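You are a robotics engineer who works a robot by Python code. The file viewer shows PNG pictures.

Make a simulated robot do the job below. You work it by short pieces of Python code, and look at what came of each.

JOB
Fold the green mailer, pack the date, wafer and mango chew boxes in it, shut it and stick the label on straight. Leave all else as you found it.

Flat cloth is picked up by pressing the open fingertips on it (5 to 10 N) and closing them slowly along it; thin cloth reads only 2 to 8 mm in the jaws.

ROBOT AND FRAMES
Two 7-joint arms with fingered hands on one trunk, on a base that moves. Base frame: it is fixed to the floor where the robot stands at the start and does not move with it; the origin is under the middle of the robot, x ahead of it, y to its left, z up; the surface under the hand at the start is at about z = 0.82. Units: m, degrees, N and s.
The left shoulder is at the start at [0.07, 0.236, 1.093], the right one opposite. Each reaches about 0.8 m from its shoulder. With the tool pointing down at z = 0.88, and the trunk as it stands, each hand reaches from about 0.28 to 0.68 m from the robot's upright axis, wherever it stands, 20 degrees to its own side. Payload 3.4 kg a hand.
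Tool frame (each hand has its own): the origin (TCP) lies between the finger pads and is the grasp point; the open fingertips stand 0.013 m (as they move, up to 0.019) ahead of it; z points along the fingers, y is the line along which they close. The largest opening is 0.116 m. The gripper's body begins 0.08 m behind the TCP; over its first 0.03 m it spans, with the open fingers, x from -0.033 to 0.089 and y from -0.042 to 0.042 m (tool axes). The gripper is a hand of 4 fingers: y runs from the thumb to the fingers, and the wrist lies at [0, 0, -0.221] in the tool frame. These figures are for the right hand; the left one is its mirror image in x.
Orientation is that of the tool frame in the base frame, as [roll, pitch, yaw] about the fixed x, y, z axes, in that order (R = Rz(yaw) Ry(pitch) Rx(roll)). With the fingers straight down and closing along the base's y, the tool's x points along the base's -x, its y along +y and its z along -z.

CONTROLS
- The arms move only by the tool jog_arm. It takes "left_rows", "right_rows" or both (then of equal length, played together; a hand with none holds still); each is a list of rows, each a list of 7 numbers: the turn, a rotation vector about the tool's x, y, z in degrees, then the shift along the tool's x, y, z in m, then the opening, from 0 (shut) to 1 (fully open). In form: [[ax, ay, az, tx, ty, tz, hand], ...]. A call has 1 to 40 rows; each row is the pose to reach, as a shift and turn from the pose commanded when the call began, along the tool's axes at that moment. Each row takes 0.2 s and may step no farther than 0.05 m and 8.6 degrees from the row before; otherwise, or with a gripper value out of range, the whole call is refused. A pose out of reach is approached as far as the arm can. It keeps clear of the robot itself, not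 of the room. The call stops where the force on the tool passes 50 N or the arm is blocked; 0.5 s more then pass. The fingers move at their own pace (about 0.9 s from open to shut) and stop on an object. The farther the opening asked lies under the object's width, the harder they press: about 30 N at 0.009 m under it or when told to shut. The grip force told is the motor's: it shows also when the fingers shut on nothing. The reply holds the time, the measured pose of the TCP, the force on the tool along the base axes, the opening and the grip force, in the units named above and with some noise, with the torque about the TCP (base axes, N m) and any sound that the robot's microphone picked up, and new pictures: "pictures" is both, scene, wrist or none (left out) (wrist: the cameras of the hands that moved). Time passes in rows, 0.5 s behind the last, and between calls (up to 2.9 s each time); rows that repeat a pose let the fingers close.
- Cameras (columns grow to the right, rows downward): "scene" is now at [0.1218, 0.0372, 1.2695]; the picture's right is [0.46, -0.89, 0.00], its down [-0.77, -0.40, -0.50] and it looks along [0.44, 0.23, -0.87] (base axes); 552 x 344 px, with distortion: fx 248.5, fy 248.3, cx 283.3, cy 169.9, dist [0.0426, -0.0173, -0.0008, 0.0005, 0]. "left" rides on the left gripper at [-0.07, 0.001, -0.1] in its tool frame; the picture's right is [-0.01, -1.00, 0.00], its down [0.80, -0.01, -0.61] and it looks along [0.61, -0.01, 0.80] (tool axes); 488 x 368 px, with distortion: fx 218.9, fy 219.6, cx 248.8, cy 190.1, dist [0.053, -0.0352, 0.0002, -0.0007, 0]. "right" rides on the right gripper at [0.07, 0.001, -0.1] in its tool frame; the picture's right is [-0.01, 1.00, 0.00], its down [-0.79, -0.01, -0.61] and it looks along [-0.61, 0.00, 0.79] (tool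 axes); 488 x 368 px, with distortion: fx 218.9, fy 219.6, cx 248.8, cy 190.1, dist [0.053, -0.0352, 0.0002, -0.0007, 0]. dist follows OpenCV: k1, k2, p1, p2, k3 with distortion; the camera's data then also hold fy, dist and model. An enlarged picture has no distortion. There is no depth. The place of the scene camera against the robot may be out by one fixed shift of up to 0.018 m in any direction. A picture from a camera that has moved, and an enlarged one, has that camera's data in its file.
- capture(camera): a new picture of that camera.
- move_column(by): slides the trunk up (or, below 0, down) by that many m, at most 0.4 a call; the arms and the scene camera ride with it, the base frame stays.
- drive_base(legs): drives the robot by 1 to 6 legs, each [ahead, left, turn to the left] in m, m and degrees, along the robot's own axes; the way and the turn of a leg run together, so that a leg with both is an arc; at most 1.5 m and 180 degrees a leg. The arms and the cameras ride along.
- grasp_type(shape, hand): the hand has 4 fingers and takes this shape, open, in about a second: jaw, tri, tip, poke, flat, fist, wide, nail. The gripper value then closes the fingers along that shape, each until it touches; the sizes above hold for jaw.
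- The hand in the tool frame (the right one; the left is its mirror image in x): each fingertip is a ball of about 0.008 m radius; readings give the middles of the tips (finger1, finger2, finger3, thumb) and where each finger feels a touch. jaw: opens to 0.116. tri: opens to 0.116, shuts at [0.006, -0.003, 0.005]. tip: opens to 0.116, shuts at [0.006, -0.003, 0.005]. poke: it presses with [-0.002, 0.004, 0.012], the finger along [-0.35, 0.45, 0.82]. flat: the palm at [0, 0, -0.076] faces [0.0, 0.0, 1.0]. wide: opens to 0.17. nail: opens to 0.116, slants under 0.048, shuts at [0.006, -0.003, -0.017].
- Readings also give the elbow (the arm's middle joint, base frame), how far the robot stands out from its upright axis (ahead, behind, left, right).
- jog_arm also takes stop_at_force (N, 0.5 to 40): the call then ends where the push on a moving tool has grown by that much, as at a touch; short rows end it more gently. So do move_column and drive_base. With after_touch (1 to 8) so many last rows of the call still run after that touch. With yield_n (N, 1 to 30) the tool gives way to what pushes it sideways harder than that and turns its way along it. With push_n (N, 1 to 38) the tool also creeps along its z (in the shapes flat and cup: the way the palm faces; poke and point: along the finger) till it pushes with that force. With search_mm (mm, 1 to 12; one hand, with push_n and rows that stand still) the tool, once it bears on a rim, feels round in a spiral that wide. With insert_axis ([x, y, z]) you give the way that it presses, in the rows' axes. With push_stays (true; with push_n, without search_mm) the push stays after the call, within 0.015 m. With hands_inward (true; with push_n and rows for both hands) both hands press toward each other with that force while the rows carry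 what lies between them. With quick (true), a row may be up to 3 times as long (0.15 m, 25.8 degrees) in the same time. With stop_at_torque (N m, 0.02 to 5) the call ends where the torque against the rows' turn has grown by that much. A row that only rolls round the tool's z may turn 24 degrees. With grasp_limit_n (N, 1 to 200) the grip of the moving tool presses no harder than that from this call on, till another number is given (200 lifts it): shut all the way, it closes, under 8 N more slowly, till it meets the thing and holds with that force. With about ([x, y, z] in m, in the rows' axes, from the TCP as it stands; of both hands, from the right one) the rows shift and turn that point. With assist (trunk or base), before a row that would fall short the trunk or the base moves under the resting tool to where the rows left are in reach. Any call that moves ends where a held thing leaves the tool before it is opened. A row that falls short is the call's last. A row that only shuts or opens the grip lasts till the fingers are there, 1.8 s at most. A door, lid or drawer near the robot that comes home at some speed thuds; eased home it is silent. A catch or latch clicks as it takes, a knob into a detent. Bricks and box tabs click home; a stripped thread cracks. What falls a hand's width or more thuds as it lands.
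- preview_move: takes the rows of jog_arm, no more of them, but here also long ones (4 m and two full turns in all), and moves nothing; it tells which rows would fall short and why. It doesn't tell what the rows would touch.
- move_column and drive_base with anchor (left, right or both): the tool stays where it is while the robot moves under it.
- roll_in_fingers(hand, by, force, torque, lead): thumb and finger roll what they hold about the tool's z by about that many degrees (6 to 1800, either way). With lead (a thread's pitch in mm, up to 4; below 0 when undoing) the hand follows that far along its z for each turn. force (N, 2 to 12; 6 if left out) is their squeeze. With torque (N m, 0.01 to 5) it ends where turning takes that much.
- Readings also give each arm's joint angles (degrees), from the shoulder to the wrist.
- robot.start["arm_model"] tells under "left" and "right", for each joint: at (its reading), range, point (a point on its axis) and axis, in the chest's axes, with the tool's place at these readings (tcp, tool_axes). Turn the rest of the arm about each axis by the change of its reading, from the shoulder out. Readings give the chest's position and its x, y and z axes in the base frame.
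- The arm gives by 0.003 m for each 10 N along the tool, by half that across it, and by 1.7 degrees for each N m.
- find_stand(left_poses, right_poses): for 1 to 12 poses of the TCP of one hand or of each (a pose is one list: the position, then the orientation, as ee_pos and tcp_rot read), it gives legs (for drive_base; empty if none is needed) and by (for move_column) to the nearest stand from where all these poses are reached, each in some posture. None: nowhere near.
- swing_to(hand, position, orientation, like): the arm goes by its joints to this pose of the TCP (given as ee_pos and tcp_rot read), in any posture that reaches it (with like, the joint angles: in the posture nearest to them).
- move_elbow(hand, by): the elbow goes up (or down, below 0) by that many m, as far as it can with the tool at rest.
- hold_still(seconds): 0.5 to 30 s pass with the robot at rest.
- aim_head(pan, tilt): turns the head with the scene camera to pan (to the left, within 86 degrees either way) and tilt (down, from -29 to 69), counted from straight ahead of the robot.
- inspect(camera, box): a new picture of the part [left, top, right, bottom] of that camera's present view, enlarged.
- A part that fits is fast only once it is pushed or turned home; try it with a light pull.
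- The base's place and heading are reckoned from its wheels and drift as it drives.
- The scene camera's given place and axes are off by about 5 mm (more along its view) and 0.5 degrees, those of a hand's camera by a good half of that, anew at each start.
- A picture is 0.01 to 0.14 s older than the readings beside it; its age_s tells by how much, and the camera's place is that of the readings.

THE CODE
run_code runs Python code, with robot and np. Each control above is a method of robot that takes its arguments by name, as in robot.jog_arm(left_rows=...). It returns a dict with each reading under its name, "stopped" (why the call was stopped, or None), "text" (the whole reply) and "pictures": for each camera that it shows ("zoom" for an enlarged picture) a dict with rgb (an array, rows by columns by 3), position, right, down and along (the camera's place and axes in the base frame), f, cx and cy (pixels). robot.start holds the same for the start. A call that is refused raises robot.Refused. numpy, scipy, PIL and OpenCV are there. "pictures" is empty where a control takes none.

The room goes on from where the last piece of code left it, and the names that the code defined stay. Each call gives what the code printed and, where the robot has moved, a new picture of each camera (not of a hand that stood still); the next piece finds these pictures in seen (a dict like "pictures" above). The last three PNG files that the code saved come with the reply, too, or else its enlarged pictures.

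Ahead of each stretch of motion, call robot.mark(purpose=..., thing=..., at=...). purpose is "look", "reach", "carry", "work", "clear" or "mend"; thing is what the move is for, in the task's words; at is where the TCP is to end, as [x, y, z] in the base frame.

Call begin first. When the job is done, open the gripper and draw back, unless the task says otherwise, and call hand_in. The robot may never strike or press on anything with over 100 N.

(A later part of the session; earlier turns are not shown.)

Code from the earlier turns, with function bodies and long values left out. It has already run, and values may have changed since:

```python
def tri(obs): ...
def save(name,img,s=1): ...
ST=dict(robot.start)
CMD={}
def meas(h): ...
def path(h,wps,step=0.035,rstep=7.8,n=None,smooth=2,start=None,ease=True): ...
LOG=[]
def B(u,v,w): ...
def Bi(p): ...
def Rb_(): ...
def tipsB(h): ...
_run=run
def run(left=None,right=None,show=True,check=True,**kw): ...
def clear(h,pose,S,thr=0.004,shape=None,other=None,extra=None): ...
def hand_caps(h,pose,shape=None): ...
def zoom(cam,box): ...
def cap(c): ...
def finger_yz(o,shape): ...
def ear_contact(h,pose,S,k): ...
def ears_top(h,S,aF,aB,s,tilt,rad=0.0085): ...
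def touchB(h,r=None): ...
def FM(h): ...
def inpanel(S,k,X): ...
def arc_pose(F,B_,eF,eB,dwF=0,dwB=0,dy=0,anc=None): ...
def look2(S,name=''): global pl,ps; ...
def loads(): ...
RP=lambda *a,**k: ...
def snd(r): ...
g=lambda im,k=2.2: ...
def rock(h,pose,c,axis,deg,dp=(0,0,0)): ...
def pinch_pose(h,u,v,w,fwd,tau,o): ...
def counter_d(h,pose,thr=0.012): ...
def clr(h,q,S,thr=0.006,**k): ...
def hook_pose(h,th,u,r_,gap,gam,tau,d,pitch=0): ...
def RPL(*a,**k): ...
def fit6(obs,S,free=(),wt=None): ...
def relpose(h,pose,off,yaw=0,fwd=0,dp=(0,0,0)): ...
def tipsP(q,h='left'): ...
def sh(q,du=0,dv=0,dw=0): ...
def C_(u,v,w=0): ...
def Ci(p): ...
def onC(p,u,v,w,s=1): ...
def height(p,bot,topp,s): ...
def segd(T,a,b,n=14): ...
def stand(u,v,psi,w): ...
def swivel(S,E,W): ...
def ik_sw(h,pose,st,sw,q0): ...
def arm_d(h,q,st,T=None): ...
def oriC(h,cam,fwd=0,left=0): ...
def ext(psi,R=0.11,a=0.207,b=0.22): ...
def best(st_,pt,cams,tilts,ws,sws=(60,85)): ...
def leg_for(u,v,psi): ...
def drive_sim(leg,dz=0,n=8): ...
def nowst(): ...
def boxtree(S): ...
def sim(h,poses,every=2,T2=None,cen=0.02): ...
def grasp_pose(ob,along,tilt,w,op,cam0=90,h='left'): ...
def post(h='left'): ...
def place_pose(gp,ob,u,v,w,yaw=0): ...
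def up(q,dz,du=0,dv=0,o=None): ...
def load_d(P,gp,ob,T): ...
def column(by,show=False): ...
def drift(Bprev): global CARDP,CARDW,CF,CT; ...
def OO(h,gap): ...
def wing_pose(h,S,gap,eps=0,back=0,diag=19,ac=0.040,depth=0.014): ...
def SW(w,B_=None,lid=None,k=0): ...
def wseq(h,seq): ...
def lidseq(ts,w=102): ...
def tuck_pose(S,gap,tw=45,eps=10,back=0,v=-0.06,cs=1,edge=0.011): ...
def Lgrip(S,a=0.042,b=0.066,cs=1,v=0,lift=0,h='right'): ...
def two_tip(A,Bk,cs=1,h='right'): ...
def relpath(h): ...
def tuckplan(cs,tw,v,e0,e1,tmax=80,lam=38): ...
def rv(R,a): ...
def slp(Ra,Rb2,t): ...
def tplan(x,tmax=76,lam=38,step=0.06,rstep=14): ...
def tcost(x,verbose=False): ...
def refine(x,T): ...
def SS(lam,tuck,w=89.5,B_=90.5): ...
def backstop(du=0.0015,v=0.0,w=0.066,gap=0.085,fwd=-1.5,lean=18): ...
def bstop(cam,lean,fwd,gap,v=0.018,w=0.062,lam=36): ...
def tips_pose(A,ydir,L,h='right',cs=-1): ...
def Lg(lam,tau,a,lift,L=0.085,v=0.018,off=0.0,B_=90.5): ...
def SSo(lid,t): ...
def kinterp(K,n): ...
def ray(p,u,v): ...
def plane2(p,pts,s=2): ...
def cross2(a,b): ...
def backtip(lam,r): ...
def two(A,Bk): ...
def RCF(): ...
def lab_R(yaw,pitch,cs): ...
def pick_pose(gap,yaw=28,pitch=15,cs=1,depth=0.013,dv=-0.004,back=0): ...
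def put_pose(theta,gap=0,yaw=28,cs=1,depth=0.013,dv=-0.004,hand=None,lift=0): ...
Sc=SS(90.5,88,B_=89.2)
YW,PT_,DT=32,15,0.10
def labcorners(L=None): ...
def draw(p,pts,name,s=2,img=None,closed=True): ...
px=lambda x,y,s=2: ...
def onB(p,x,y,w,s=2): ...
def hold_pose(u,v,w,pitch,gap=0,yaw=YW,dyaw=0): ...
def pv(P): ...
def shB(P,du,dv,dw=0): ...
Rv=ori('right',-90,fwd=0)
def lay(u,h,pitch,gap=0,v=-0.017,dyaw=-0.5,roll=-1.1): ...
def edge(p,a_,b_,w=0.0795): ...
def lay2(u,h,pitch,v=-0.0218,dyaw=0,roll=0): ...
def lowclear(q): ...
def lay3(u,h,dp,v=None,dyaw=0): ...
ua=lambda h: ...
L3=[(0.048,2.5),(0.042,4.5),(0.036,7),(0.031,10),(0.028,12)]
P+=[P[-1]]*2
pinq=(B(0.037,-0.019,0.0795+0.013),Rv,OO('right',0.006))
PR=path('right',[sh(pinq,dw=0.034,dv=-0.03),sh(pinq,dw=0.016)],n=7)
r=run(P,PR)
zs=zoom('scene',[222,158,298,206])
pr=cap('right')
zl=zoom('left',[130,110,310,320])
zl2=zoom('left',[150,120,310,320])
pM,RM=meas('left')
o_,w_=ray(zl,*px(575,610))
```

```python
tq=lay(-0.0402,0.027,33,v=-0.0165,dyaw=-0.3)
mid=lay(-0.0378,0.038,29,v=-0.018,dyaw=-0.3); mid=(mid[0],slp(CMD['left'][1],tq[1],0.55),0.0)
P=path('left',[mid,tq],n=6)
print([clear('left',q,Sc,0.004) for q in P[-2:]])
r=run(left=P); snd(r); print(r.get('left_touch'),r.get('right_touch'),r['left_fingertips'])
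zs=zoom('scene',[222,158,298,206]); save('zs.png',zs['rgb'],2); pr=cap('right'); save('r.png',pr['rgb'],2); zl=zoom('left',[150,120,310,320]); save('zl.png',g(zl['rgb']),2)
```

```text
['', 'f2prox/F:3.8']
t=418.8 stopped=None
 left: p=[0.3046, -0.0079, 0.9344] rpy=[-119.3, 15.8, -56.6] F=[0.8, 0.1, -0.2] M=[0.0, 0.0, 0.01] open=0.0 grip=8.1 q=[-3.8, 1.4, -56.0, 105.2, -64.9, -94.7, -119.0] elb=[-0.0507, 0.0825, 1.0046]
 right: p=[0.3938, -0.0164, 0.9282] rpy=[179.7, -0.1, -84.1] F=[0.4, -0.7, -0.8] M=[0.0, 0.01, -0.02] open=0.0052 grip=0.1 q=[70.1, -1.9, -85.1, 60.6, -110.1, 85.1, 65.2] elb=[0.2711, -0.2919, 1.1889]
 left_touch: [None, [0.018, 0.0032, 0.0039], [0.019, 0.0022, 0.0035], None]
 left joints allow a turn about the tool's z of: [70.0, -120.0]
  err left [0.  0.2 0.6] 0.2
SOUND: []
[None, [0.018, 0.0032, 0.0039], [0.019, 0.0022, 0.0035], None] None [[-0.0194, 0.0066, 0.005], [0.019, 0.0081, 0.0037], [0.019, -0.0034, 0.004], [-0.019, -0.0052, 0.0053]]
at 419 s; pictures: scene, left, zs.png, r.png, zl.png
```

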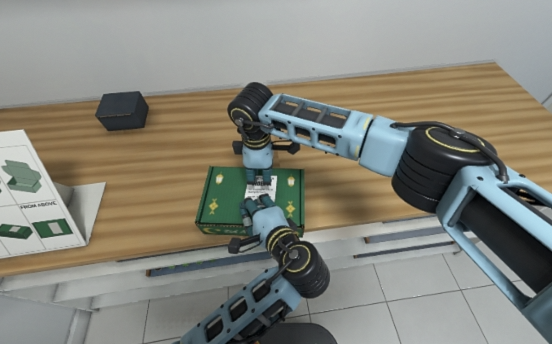

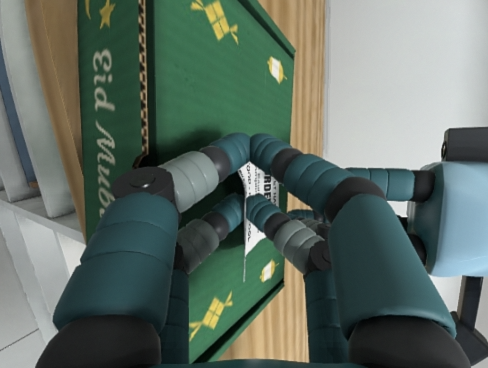

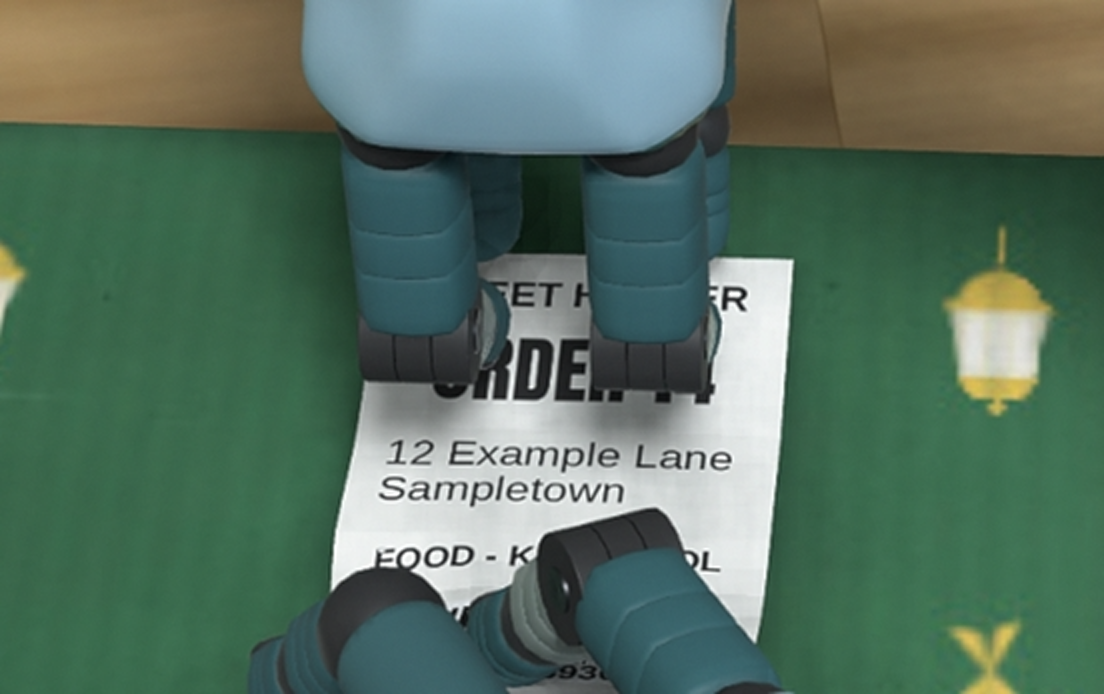

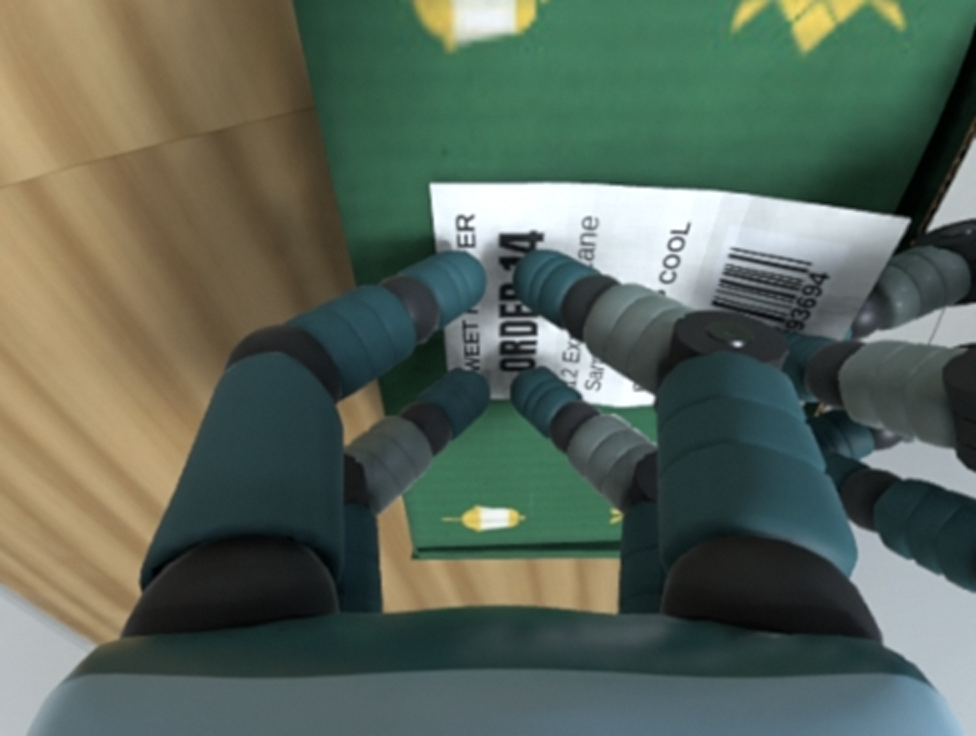

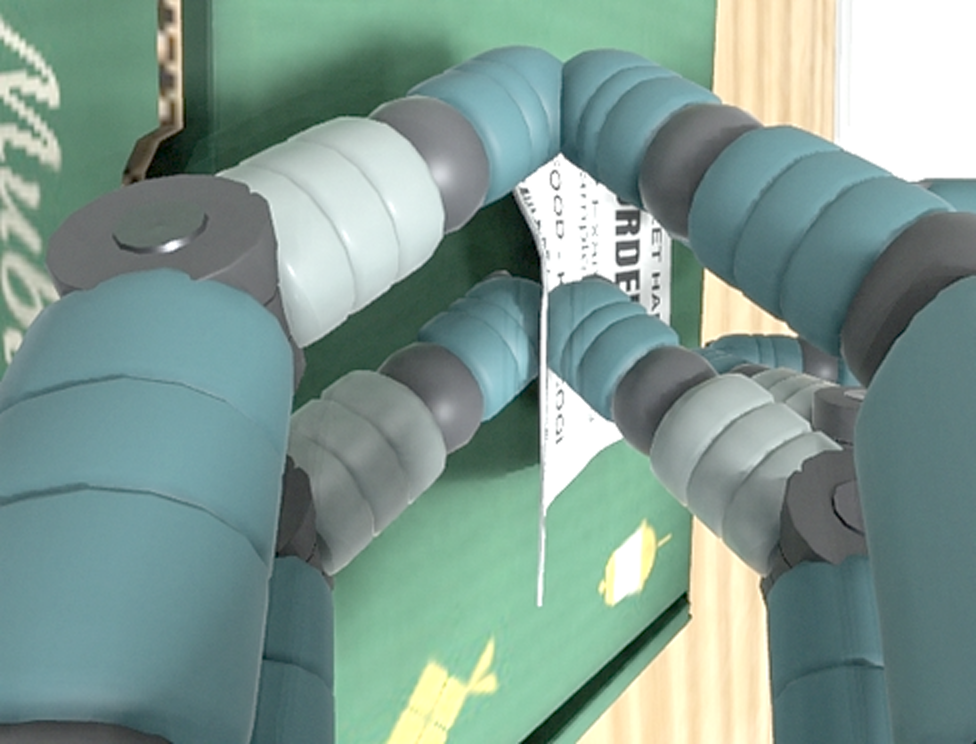

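```python
print('scene label',edge(zs,(510,253),(793,259)),'lid',edge(zs,(5,122),(1095,156)))
print('right label',edge(pr,(447,376),(430,183)),'lid',edge(pr,(412,540),(294,5)))
print('right side edge',onB(pr,430,183,0.0795).round(4),onB(pr,570,182,0.0795).round(4),onB(zs,793,259,0.0795).round(4),onB(zs,781,440,0.0795).round(4))
```

```text
scene label (array([ 0.055 , -0.0039]), array([ 0.0553, -0.057 ]), 'yaw', np.float64(0.34)) lid (array([0.082, 0.096]), array([ 0.0805, -0.1135]), 'yaw', np.float64(-0.4))
right label (array([0.0551, 0.009 ]), array([ 0.0543, -0.0579]), 'yaw', np.float64(-0.72)) lid (array([0.0814, 0.1137]), array([ 0.0809, -0.0955]), 'yaw', np.float64(-0.14))
right side edge [ 0.0543 -0.0579  0.0795] [ 0.0152 -0.0577  0.0795] [ 0.0553 -0.057   0.0795] [ 0.0162 -0.0567  0.0795]
at 419 s; pictures: none, as the robot has not moved
```

```python
qr=CMD['right']
robot.mark(purpose='work',thing='press the label onto the lid',at=pinq[0].tolist())
r=run(right=[sh(qr,du=0.001,dw=-0.006),sh(qr,du=0.001,dw=-0.012),sh(qr,du=0.001,dw=-0.0145)],show=False)
r=run(right=[CMD['right']]*6,push_n=10,push_stays=True); snd(r)
for h in ('left','right'): print(h,FM(h),[None if t is None else t.round(4).tolist() for t in touchB(h)])
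pr=cap('right'); save('r.png',pr['rgb'],2)
```

```text
t=421.5 stopped=None
 left: p=[0.3024, -0.0074, 0.9342] rpy=[-119.3, 15.8, -56.6] F=[0.5, -0.4, -0.2] M=[0.0, -0.03, -0.04] open=0.0 grip=7.8 q=[-3.7, 1.4, -55.9, 105.0, -64.7, -94.6, -118.9] elb=[-0.0507, 0.0825, 1.0046]
 right: p=[0.3937, -0.0147, 0.9137] rpy=[-180.0, -0.1, -84.3] F=[-1.1, -0.6, 9.7] M=[0.1, -0.06, -0.05] open=0.0062 grip=0.0 q=[68.9, -3.0, -86.0, 58.0, -110.7, 83.2, 64.2] elb=[0.2655, -0.2838, 1.1831]
 left_mean force: [0.58, 0.32, -0.17]
 left_touch: [None, [0.019, 0.0038, 0.0034], [0.0189, 0.0027, 0.0039], None]
 right_mean force: [0.09, -0.47, 8.36]
 right_still pressing with: 10
 right_touch: [None, None, [-0.0188, -0.0103, 0.0132], [0.0182, -0.0111, 0.0134]]
 right joints allow a turn about the tool's z of: [110.0, -230.0]
  err right [-0.2 -0.1  2.9] 0.0
SOUND: []
left (array([ 0.5, -0.5, -0.2]), array([-0.  , -0.03, -0.04])) [None, [-0.0451, -0.0161, 0.1042], [-0.0442, -0.0158, 0.105], None]
right (array([-1.2, -0.5,  9.7]), array([ 0.09, -0.07, -0.05])) [None, None, [0.0466, 0.0003, 0.0805], [0.0472, -0.0367, 0.0803]]
at 421 s; pictures: scene, right, r.png
```

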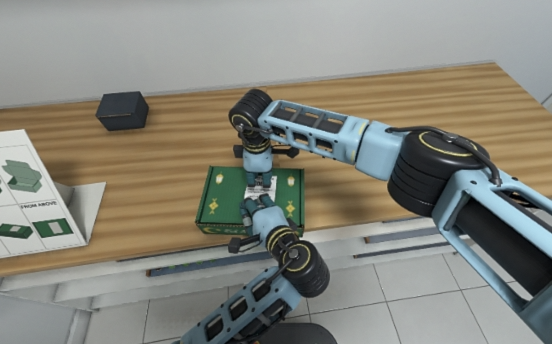

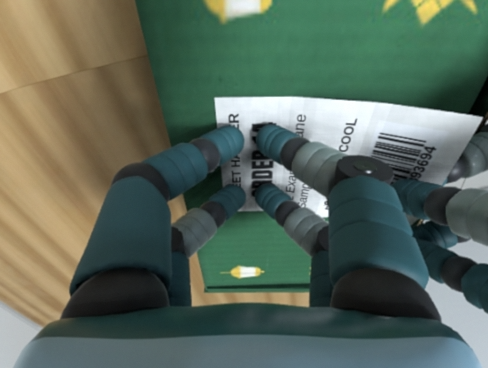

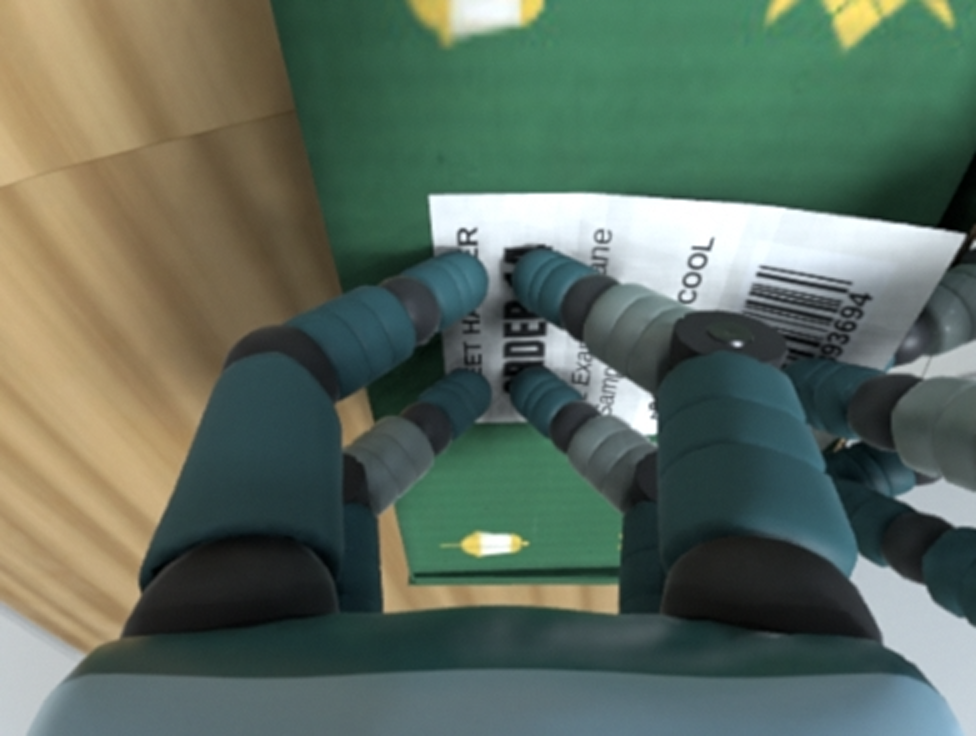

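```python
ql=CMD['left']; yv=ql[1][:,1]*np.sign(ql[1][2,1])
o1=(ql[0]+yv*0.001,ql[1],OO('left',0.007)); o2=(ql[0]+yv*0.002,ql[1],OO('left',0.010))
PL=[o1,o2]+[sh(o2,du=-0.004*i) for i in range(1,7)]
print([clear('left',q,Sc,0.002) for q in PL])
robot.mark(purpose='clear',thing='label',at=PL[-1][0].tolist())
r=run(left=PL,stop_at_force=7); snd(r)
for h in ('left','right'): print(h,FM(h),[None if t is None else t.round(4).tolist() for t in touchB(h)])
print(tipsB('left').round(4))
zs=zoom('scene',[215,160,305,235]); save('zs.png',zs['rgb'],2); pr=cap('right'); save('r.png',pr['rgb'],2); zl=zoom('left',[130,110,330,320]); save('zl.png',g(zl['rgb']),2)
```

```text
['', '', '', '', '', '', '', '']
t=423.8 stopped=stopped in row 6 (left hand): the force on the tool changed by as much as was asked; the commanded pose now lies on the row's line, as far along as the tool got
 left: p=[0.2992, -0.0092, 0.9339] rpy=[-119.3, 15.8, -56.6] F=[0.4, 0.3, -0.4] M=[0.01, 0.0, -0.04] open=0.0108 grip=0.0 q=[-4.1, 1.5, -56.3, 105.6, -65.1, -95.0, -119.0] elb=[-0.0505, 0.0833, 1.0043]
 right: p=[0.3938, -0.0152, 0.9138] rpy=[-179.9, 0.0, -84.1] F=[-2.5, -1.0, 8.6] M=[0.08, -0.06, -0.05] open=0.0066 grip=0.1 q=[68.9, -2.8, -86.0, 58.4, -110.7, 83.2, 64.3] elb=[0.2658, -0.2886, 1.1813]
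 left_touch: [None, [0.0195, 0.0059, 0.0052], None, None]
 right_still pressing with: 10
 right_touch: [None, None, [-0.0192, -0.0136, 0.0144], [0.0194, -0.0122, 0.0138]]
 left joints allow a turn about the tool's z of: [70.0, -120.0]
 stopped in row 6 (left hand): the force on the tool changed by as much as was asked; the commanded pose now lies on the row's line, as far along as the tool got
  err left [0. 0. 0.] 0.0
SOUND: []
left (array([ 0.4,  0.3, -0.4]), array([ 0.01, -0.  , -0.04])) [None, [-0.0481, -0.0171, 0.1012], None, None]
right (array([-2.6, -0.7,  8.6]), array([ 0.07, -0.07, -0.05])) [None, None, [0.0499, 0.0002, 0.0794], [0.0484, -0.0384, 0.08]]
[[-0.069   0.0155  0.1057]
 [-0.0531 -0.0178  0.0963]
 [-0.0388 -0.017   0.118 ]
 [-0.0552  0.0154  0.1291]]
at 424 s; pictures: scene, left, zs.png, r.png, zl.png
```

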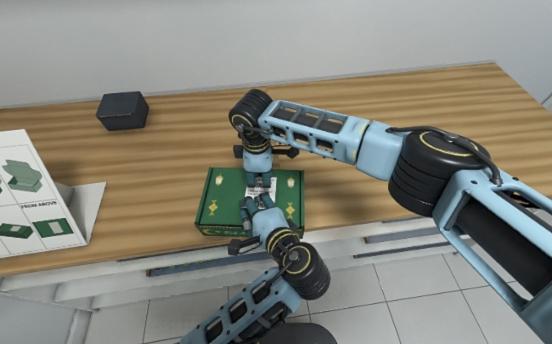

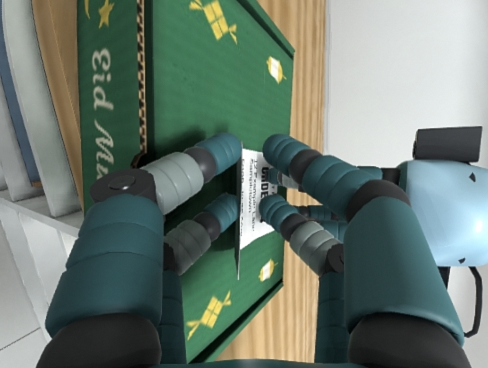

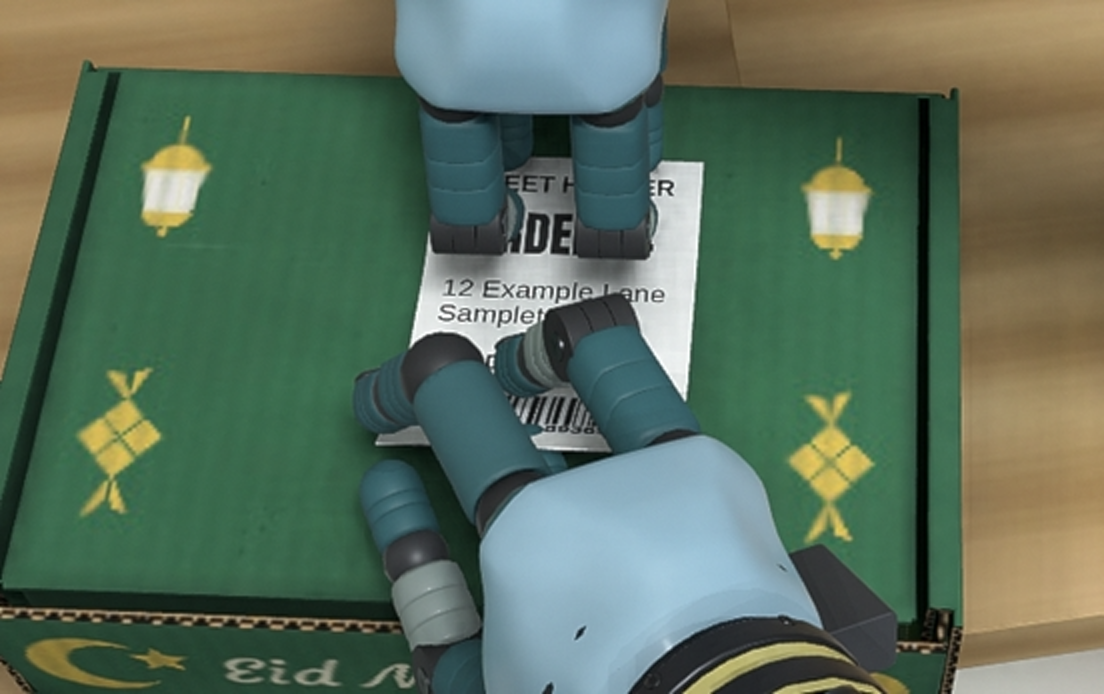

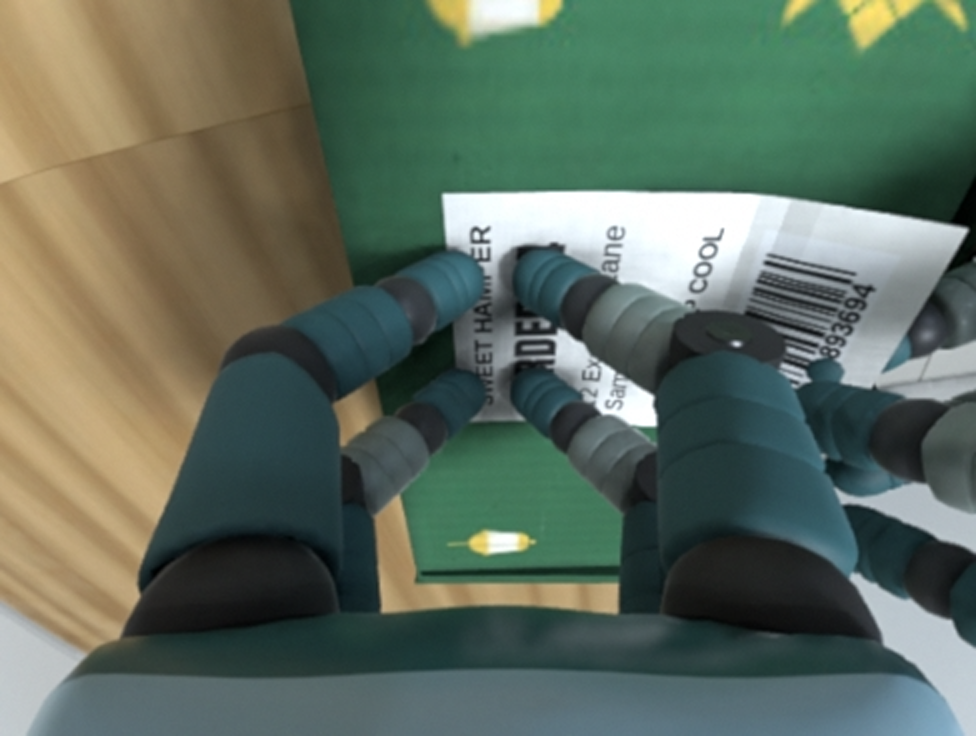

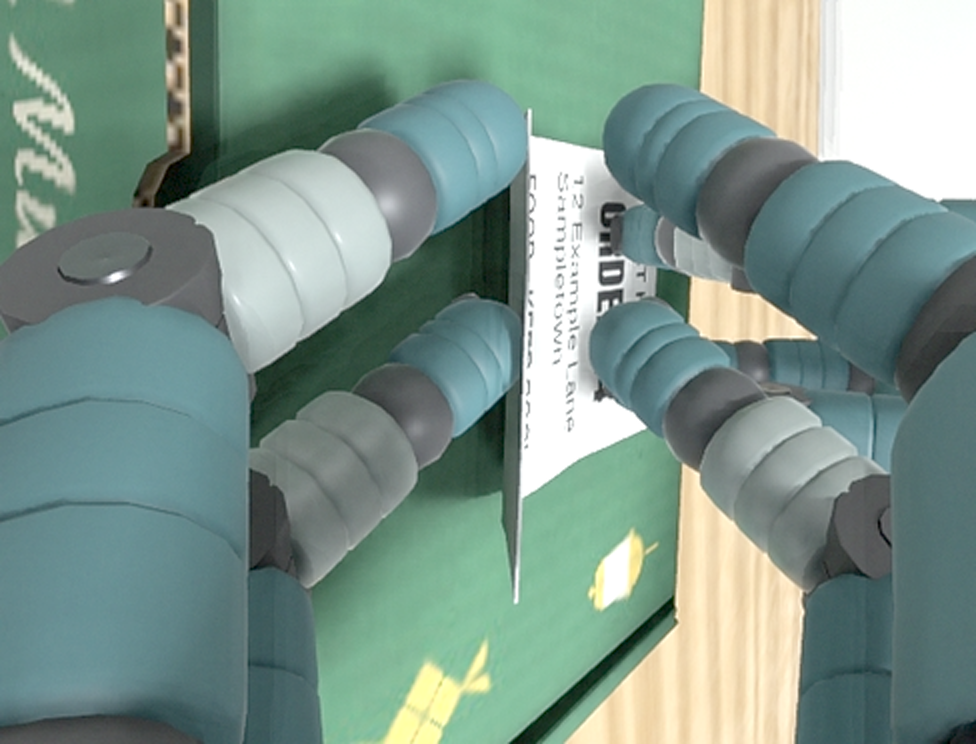

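```python
import inspect as _i
a=zoom('scene',[205,155,315,240]); save('a.png',a['rgb'])
b=zoom('left',[90,80,390,330]); save('b.png',b['rgb'])
c=cap('right'); save('c.png',c['rgb'],2)
print(tipsB('left').round(4)); print(tipsB('right').round(4)); print(touchB('left',ST),touchB('right',ST))
for h in ('left','right'):
    p,R=meas(h); print(h,Bi(p).round(4)); print((Rb_().T@R).round(3))
```

```text
[[-0.069   0.0155  0.1057]
 [-0.0531 -0.0178  0.0963]
 [-0.0388 -0.017   0.118 ]
 [-0.0552  0.0154  0.1291]]
[[ 0.0253 -0.0379  0.0891]
 [ 0.0248  0.0003  0.0892]
 [ 0.0478 -0.0005  0.0882]
 [ 0.0467 -0.0372  0.0887]]
[None, array([-0.0481, -0.0171,  0.1012]), None, None] [None, None, array([0.0499, 0.0002, 0.0794]), array([ 0.0484, -0.0384,  0.08  ])]
left [-0.0572 -0.0031  0.1139]
[[ 0.443 -0.544  0.713]
 [-0.854 -0.014  0.519]
 [-0.272 -0.839 -0.471]]
right [ 0.0362 -0.0189  0.0938]
[[-0.002 -1.     0.002]
 [-1.     0.002 -0.   ]
 [ 0.    -0.002 -1.   ]]
at 424 s; pictures: a.png, b.png, c.png
```

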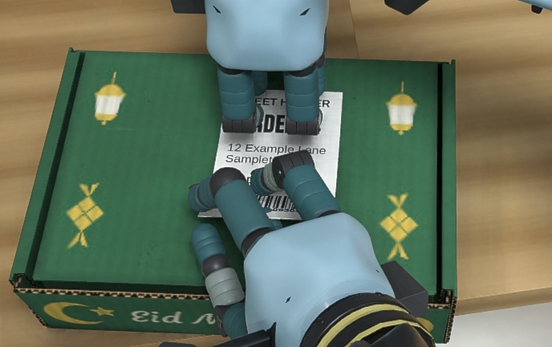

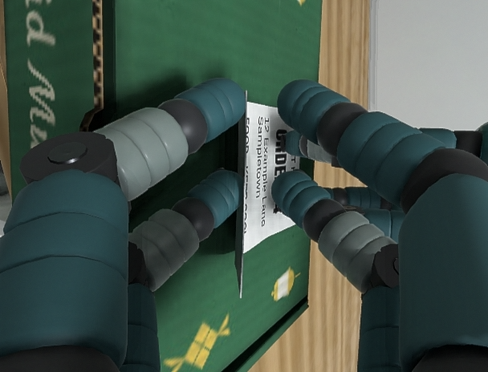

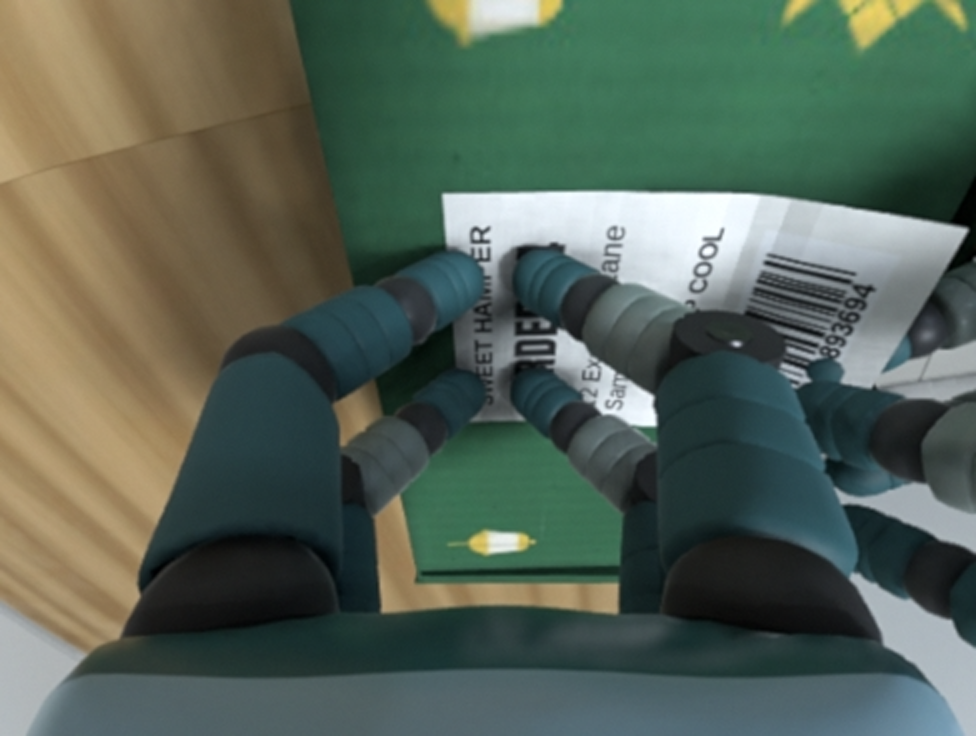

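```python
for i,r in list(enumerate(LOG))[-42:]:
    T=r.get('left_touch'); 
    def f(t): return '-' if t is None else str(np.round(np.array(t)*1000,1).tolist())
    ft=r.get('left_fingertips')
    d=None
    if T and T[1] is not None: d=((np.array(T[1])-np.array(ft[1]))*1000).round(1)
    print(i,r['clock'],'open',r.get('left_opening'),'gf',r.get('left_grip_force'),'F',r.get('left_ft_force'),'pB',Bi(np.array(r['left_ee_pos'])).round(3),'T',None if not T else [t is not None for t in T],'d2',d,'| RF',r.get('right_ft_force'),'|',str(r.get('stopped'))[:40], r.get('heard',''))
```

```text
94 294.6 open 0.0444 gf 15.5 F [-0.4, 0.3, -0.4] pB [0.214 0.791 0.017] T [True, True, True, True] d2 [ 0.7 -5.1  0.2] | RF [0.6, 0.3, 0.0] | None 
95 303.1 open 0.0443 gf 16.3 F [-0.1, 0.1, -0.3] pB [-0.015  0.071  0.042] T [True, True, True, True] d2 [-1.1 -5.3  0.3] | RF [0.3, 0.6, 0.9] | None 
96 308.6 open 0.0713 gf 0.0 F [-0.1, -1.4, -0.4] pB [0.107 0.65  0.147] T None d2 None | RF [1.2, -0.1, -0.7] | None 
97 311.2 open 0.0495 gf 16.1 F [0.4, 0.0, 0.4] pB [0.098 0.646 0.014] T [True, True, True, True] d2 [-0.7 -5.7  0.1] | RF [0.7, 0.9, -0.2] | None 
98 316.9 open 0.0495 gf 15.5 F [0.9, 0.4, 2.3] pB [-0.014  0.04   0.057] T [True, True, True, True] d2 [-1.2 -3.9  0.1] | RF [0.4, 0.7, 0.0] | None 
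99 320.7 open 0.0594 gf 0.1 F [0.6, 0.0, -0.3] pB [-0.093  0.135  0.251] T None d2 None | RF [-0.6, 0.6, 0.4] | None 
100 328.7 open 0.0498 gf 0.0 F [0.2, -0.5, -0.3] pB [0.086 0.179 0.245] T None d2 None | RF [0.1, -0.6, -0.1] | None 
101 332.5 open 0.0001 gf 20.3 F [-1.4, -0.7, 0.1] pB [0.087 0.166 0.207] T [True, True, True, True] d2 [ 0.2 -5.7 -0.3] | RF [0.4, 0.0, 0.3] | None 
102 334.7 open 0.0001 gf 20.0 F [-0.9, 1.6, 2.7] pB [0.054 0.144 0.211] T [True, True, True, True] d2 [ 0.  -5.2  0.4] | RF [-0.1, -2.0, -1.0] | None 
103 336.6 open 0.0001 gf 20.3 F [-0.8, 1.4, 1.2] pB [0.048 0.116 0.21 ] T [True, True, True, True] d2 [-0.5 -4.6 -1.9] | RF [-1.1, -0.5, -1.6] | None 
104 338.4 open 0.0002 gf 20.0 F [0.8, -1.0, 2.0] pB [-0.025  0.116  0.176] T [True, True, True, True] d2 [-0.2 -4.3 -1.1] | RF [0.3, 0.9, -1.6] | None 
105 340.2 open 0.0001 gf 19.6 F [0.8, 0.3, 1.3] pB [-0.057  0.114  0.12 ] T [True, True, True, True] d2 [-0.8 -3.6 -2.1] | RF [0.6, -0.7, -1.0] | None 
106 343.1 open 0.0448 gf 0.1 F [0.5, 0.2, 0.4] pB [-0.124  0.171  0.133] T None d2 None | RF [0.1, 0.6, 0.4] | None 
107 347.8 open 0.0448 gf 0.0 F [-0.3, 0.3, 0.0] pB [-0.123  0.171  0.132] T None d2 None | RF [-0.6, 0.2, -0.3] | None 
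108 351.1 open 0.0448 gf 0.0 F [-0.3, 0.1, 0.2] pB [-0.123  0.171  0.132] T None d2 None | RF [-0.5, 1.7, 0.8] | None 
109 353.5 open 0.0448 gf 0.0 F [-0.9, 0.0, 0.6] pB [-0.123  0.171  0.133] T None d2 None | RF [-0.8, 0.2, 0.5] | None 
110 355.8 open 0.0448 gf 0.1 F [0.4, -1.0, 0.1] pB [-0.124  0.171  0.133] T None d2 None | RF [-1.4, -1.3, 0.9] | None 
111 361.5 open 0.0119 gf 0.1 F [-0.3, 0.3, 0.2] pB [0.13  0.021 0.137] T None d2 None | RF [-0.2, -0.2, 0.4] | None 
112 365.8 open 0.0121 gf 0.0 F [1.5, 0.6, 0.8] pB [0.123 0.02  0.067] T [True, False, False, False] d2 None | RF [-3.4, -0.3, 2.7] | None 
113 367.6 open 0.012 gf 0.1 F [3.4, 1.6, -0.2] pB [0.123 0.02  0.067] T [True, False, False, False] d2 None | RF [-4.6, -1.2, 3.1] | None 
114 369.4 open 0.012 gf 0.1 F [2.5, 0.5, 0.4] pB [0.123 0.021 0.067] T [True, False, False, False] d2 None | RF [-3.5, -0.8, 1.9] | None 
115 371.8 open 0.012 gf 0.2 F [1.6, 0.2, 1.6] pB [0.123 0.021 0.067] T [True, False, False, False] d2 None | RF [-0.3, -0.4, 4.6] | None 
116 374.2 open 0.0121 gf 0.2 F [1.2, 0.7, 0.4] pB [0.123 0.02  0.067] T [True, False, False, False] d2 None | RF [-1.5, 0.4, 4.5] | stopped in row 9 (right hand): the force 
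117 375.4 open 0.0121 gf 0.1 F [0.5, -0.4, 0.3] pB [0.133 0.023 0.081] T None d2 None | RF [-0.6, -1.0, 0.0] | None 
118 379.7 open 0.0293 gf 0.0 F [0.3, -0.7, -0.3] pB [0.217 0.464 0.176] T None d2 None | RF [0.7, -0.4, -0.3] | None 
119 384.0 open 0.0002 gf 10.1 F [0.1, -0.6, 0.3] pB [0.245 0.486 0.077] T [False, True, True, False] d2 [ 0.5 -5.4 -0.1] | RF [-0.9, 0.3, 0.3] | None 
120 386.0 open 0.0002 gf 10.1 F [-0.5, -0.2, 0.4] pB [0.24  0.486 0.105] T [False, True, True, False] d2 [-0.1 -5.6  1.2] | RF [0.0, -0.1, 0.3] | None 
121 389.7 open 0.0002 gf 9.9 F [0.1, 0.3, -1.1] pB [0.24  0.393 0.204] T [False, True, True, False] d2 [-0.1 -6.1  0.9] | RF [0.1, 0.8, 0.2] | None 
122 393.1 open 0.0002 gf 10.0 F [0.4, 0.2, 0.5] pB [-0.04  -0.007  0.168] T [False, True, True, False] d2 [-0.4 -6.   0.7] | RF [0.3, -0.9, -1.3] | None 
123 394.7 open 0.0002 gf 10.1 F [0.1, -0.4, 0.2] pB [-0.042 -0.006  0.136] T [False, True, True, False] d2 [-0.3 -5.8  1.6] | RF [0.2, -0.2, 0.1] | None 
124 397.3 open 0.0002 gf 9.9 F [-0.3, -0.3, -0.4] pB [-0.051 -0.005  0.114] T [False, True, True, False] d2 [ 0.3 -6.   1.4] | RF [-1.4, -0.3, -0.4] | None 
125 399.2 open 0.0002 gf 10.0 F [0.0, 0.2, 0.1] pB [-0.051 -0.005  0.114] T [False, True, True, False] d2 [-0.3 -5.3  0.2] | RF [0.7, -0.2, 0.1] | stopped in row 7 (right hand): the force 
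126 402.8 open 0.0938 gf 0.1 F [-0.5, 0.7, 0.5] pB [-0.01   0.219  0.155] T [False, True, False, False] d2 [-1.1 -5.8  3.4] | RF [-0.7, 0.2, 0.2] | None 
127 405.2 open 0.0354 gf 0.0 F [-0.3, -0.7, 0.2] pB [-0.007  0.218  0.191] T [False, True, False, False] d2 [-0.4 -6.2  3.8] | RF [-0.1, -0.2, -0.3] | None 
128 409.6 open 0.0 gf 8.2 F [-0.1, -0.1, 0.6] pB [-0.007  0.218  0.191] T [False, True, False, False] d2 [-0.7 -8.   0.4] | RF [0.5, 0.1, 0.9] | None 
129 412.6 open 0.0021 gf 7.5 F [-1.4, 0.2, -0.2] pB [-0.044 -0.014  0.186] T None d2 None | RF [0.0, 0.3, 0.4] | None 
130 414.6 open 0.0021 gf 8.2 F [0.2, 0.1, -0.1] pB [-0.039 -0.01   0.164] T None d2 None | RF [0.6, 0.5, 0.1] | None 
131 416.6 open 0.0 gf 0.1 F [-0.9, -0.3, -0.7] pB [-0.045 -0.008  0.138] T None d2 None | RF [0.2, -0.3, -0.7] | None 
132 418.8 open 0.0 gf 8.1 F [0.8, 0.1, -0.2] pB [-0.052 -0.002  0.114] T [False, True, True, False] d2 [-1.  -4.9  0.2] | RF [0.4, -0.7, -0.8] | None 
133 419.6 open 0.0 gf 8.3 F [0.1, -0.1, -0.2] pB [-0.054 -0.001  0.114] T [False, True, True, False] d2 [-0.2 -5.   0.2] | RF [0.2, -0.7, 0.7] | None 
134 421.5 open 0.0 gf 7.8 F [0.5, -0.4, -0.2] pB [-0.054 -0.002  0.114] T [False, True, True, False] d2 [ 0.  -4.3 -0.3] | RF [-1.1, -0.6, 9.7] | None 
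135 423.8 open 0.0108 gf 0.0 F [0.4, 0.3, -0.4] pB [-0.057 -0.003  0.114] T [False, True, False, False] d2 [ 0.3 -6.8  1.6] | RF [-2.5, -1.0, 8.6] | stopped in row 6 (left hand): the force
at 424 s; pictures: none, as the robot has not moved
```

```python
for i in range(119,136):
    r=LOG[i]
    print(i,r['clock'],(np.array(r['left_fingertips'])*1000).round(1).tolist(), r.get('left_touch'), r.get('left_tcp_rot'), r.get('left_moment'), list(r.get('pictures',{}).keys()))
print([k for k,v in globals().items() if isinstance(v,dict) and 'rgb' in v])
print(LOG[135]['text'][-900:])
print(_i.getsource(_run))
```

```text
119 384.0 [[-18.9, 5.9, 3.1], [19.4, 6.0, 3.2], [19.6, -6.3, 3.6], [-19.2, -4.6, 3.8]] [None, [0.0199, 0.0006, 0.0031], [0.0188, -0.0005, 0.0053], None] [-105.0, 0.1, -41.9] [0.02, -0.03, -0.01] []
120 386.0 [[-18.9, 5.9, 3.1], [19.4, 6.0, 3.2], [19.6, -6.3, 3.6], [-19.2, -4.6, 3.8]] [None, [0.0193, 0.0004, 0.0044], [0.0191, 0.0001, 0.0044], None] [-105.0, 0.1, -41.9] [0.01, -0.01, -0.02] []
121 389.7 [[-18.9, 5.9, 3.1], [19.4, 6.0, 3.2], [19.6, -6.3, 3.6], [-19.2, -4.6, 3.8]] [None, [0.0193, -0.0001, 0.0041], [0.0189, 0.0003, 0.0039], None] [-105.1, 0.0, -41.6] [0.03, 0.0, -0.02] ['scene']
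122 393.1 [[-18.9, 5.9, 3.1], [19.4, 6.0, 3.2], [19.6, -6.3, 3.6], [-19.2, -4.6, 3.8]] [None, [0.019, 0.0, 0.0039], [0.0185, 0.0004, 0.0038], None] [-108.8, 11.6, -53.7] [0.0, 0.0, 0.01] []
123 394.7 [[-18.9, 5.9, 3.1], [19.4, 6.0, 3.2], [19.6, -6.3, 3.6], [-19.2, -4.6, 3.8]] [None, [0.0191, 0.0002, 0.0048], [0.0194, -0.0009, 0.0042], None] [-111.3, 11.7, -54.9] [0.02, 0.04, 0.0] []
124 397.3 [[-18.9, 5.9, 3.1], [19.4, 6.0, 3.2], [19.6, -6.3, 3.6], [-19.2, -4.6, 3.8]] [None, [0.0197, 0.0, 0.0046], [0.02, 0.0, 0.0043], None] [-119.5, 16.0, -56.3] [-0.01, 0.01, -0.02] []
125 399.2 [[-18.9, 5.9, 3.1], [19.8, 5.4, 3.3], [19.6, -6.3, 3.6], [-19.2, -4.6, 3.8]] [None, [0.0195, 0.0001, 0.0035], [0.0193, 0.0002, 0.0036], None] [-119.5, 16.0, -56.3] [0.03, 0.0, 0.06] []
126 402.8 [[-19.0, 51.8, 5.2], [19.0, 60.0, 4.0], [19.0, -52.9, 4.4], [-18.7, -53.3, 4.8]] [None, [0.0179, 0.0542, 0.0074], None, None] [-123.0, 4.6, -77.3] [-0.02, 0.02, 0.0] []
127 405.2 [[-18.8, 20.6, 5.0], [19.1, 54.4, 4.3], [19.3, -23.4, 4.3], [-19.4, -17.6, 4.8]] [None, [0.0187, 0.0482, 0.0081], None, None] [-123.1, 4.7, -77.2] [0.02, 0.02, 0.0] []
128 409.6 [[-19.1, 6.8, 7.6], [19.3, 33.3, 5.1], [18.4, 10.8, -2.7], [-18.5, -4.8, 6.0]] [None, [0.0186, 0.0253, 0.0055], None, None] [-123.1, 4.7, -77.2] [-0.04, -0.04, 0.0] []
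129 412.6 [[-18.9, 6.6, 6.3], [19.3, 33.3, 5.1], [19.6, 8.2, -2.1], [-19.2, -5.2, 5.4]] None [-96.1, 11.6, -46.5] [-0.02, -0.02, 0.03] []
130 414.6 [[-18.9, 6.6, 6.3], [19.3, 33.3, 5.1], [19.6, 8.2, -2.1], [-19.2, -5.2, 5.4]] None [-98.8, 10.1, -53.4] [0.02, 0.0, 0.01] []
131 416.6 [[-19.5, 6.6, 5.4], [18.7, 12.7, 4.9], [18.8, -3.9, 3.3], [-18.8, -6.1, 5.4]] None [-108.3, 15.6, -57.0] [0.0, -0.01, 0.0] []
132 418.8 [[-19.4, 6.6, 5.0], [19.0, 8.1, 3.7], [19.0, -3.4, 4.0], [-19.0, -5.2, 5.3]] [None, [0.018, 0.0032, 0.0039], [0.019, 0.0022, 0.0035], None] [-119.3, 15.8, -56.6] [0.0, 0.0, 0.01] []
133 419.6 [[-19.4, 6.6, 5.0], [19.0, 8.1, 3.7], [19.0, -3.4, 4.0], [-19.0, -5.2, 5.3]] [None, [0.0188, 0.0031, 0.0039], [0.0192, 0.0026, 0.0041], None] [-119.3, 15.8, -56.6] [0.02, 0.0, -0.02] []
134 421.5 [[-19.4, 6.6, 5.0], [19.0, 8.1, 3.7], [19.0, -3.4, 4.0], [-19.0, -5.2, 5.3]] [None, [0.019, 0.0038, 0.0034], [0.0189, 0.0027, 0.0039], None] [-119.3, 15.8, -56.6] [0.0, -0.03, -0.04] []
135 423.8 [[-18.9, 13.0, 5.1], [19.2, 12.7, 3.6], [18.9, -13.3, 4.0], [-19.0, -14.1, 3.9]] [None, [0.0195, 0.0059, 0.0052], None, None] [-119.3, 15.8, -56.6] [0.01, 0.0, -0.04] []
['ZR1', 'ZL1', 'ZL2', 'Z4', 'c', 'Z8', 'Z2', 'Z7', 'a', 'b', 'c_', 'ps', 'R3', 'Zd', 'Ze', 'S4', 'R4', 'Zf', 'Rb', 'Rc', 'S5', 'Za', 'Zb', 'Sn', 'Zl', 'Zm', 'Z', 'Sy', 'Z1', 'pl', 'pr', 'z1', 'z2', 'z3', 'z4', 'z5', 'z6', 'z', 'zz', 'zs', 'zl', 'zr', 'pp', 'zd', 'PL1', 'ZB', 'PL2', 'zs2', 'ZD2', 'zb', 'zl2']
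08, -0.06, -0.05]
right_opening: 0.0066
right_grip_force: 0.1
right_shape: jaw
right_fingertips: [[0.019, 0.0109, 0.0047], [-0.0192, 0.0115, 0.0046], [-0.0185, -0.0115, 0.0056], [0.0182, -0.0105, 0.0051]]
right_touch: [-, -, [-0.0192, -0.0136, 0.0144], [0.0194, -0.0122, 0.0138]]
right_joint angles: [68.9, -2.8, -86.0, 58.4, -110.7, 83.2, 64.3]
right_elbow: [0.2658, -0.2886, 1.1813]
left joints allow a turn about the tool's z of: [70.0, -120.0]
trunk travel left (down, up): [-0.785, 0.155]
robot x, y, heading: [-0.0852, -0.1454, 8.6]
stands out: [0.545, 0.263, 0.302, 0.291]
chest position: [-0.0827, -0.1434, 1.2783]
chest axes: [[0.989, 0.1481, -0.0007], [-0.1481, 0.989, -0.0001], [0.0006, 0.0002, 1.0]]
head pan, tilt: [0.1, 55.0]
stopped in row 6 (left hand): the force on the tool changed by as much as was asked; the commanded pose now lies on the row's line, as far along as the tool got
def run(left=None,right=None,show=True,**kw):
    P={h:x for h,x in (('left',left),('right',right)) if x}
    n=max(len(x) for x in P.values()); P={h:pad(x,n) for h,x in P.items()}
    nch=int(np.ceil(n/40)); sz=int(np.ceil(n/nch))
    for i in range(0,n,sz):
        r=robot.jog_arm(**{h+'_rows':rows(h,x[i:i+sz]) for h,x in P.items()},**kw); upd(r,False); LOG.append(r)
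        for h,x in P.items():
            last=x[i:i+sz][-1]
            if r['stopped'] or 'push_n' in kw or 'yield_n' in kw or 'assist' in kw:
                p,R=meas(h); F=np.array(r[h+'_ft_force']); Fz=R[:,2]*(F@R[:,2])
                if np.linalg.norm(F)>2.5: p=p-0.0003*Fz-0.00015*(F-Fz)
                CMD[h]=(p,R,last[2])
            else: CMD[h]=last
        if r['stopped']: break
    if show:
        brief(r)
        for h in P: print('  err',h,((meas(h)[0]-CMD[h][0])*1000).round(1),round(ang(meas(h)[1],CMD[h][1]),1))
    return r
at 424 s; pictures: none, as the robot has not moved
```

```python
r1=zoom('right',[340,70,488,210]); save('a.png',r1['rgb'],2)
l1=zoom('left',[190,130,310,300]); save('b.png',l1['rgb'],2)
s1=zoom('scene',[238,170,283,215]); save('c.png',s1['rgb'],2)
print(r1['rgb'].shape,l1['rgb'].shape,s1['rgb'].shape, YW, ST["right joints allow a turn about the tool's z of"])
print([j['range'] for j in robot.start['arm_model']['left']['joints']] if 'joints' in robot.start['arm_model']['left'] else robot.start['arm_model']['left'])
```

```text
(372, 488, 3) (372, 488, 3) (347, 552, 3) 32 [110.0, -230.0]
{'at': [18.13, 79.2, 5.03, 131.13, 97.72, -114.31, 134.05], 'range': [[-66.0, 170.0], [-23.0, 147.0], [-147.0, 147.0], [2.0, 144.0], [-164.0, 164.0], [-115.0, 115.0], [-172.0, 172.0]], 'point': [[0.0675, 0.1678, 0.0005], [0.0675, 0.2347, 0.0005], [0.0723, 0.3153, -0.014], [0.1099, 0.5039, -0.0365], [0.192, 0.4638, 0.0072], [0.3269, 0.3329, 0.0924], [0.3271, 0.333, 0.0374]], 'axis': [[0.0, -1.0, -0.0013], [0.9497, -0.0004, 0.3133], [-0.0587, -0.9825, 0.1767], [0.3898, -0.1855, -0.902], [-0.6537, 0.6342, -0.413], [-0.6952, -0.7188, -0.0036], [-0.0035, -0.0016, 1.0]], 'slides': [False, False, False, False, False, False, False], 'tcp': [0.3277, 0.3333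, -0.129], 'tool_axes': [[-1.0, -0.0002, -0.0035], [-0.0002, 1.0, 0.0016], [0.0035, 0.0016, -1.0]]}
at 424 s; pictures: a.png, b.png, c.png
```

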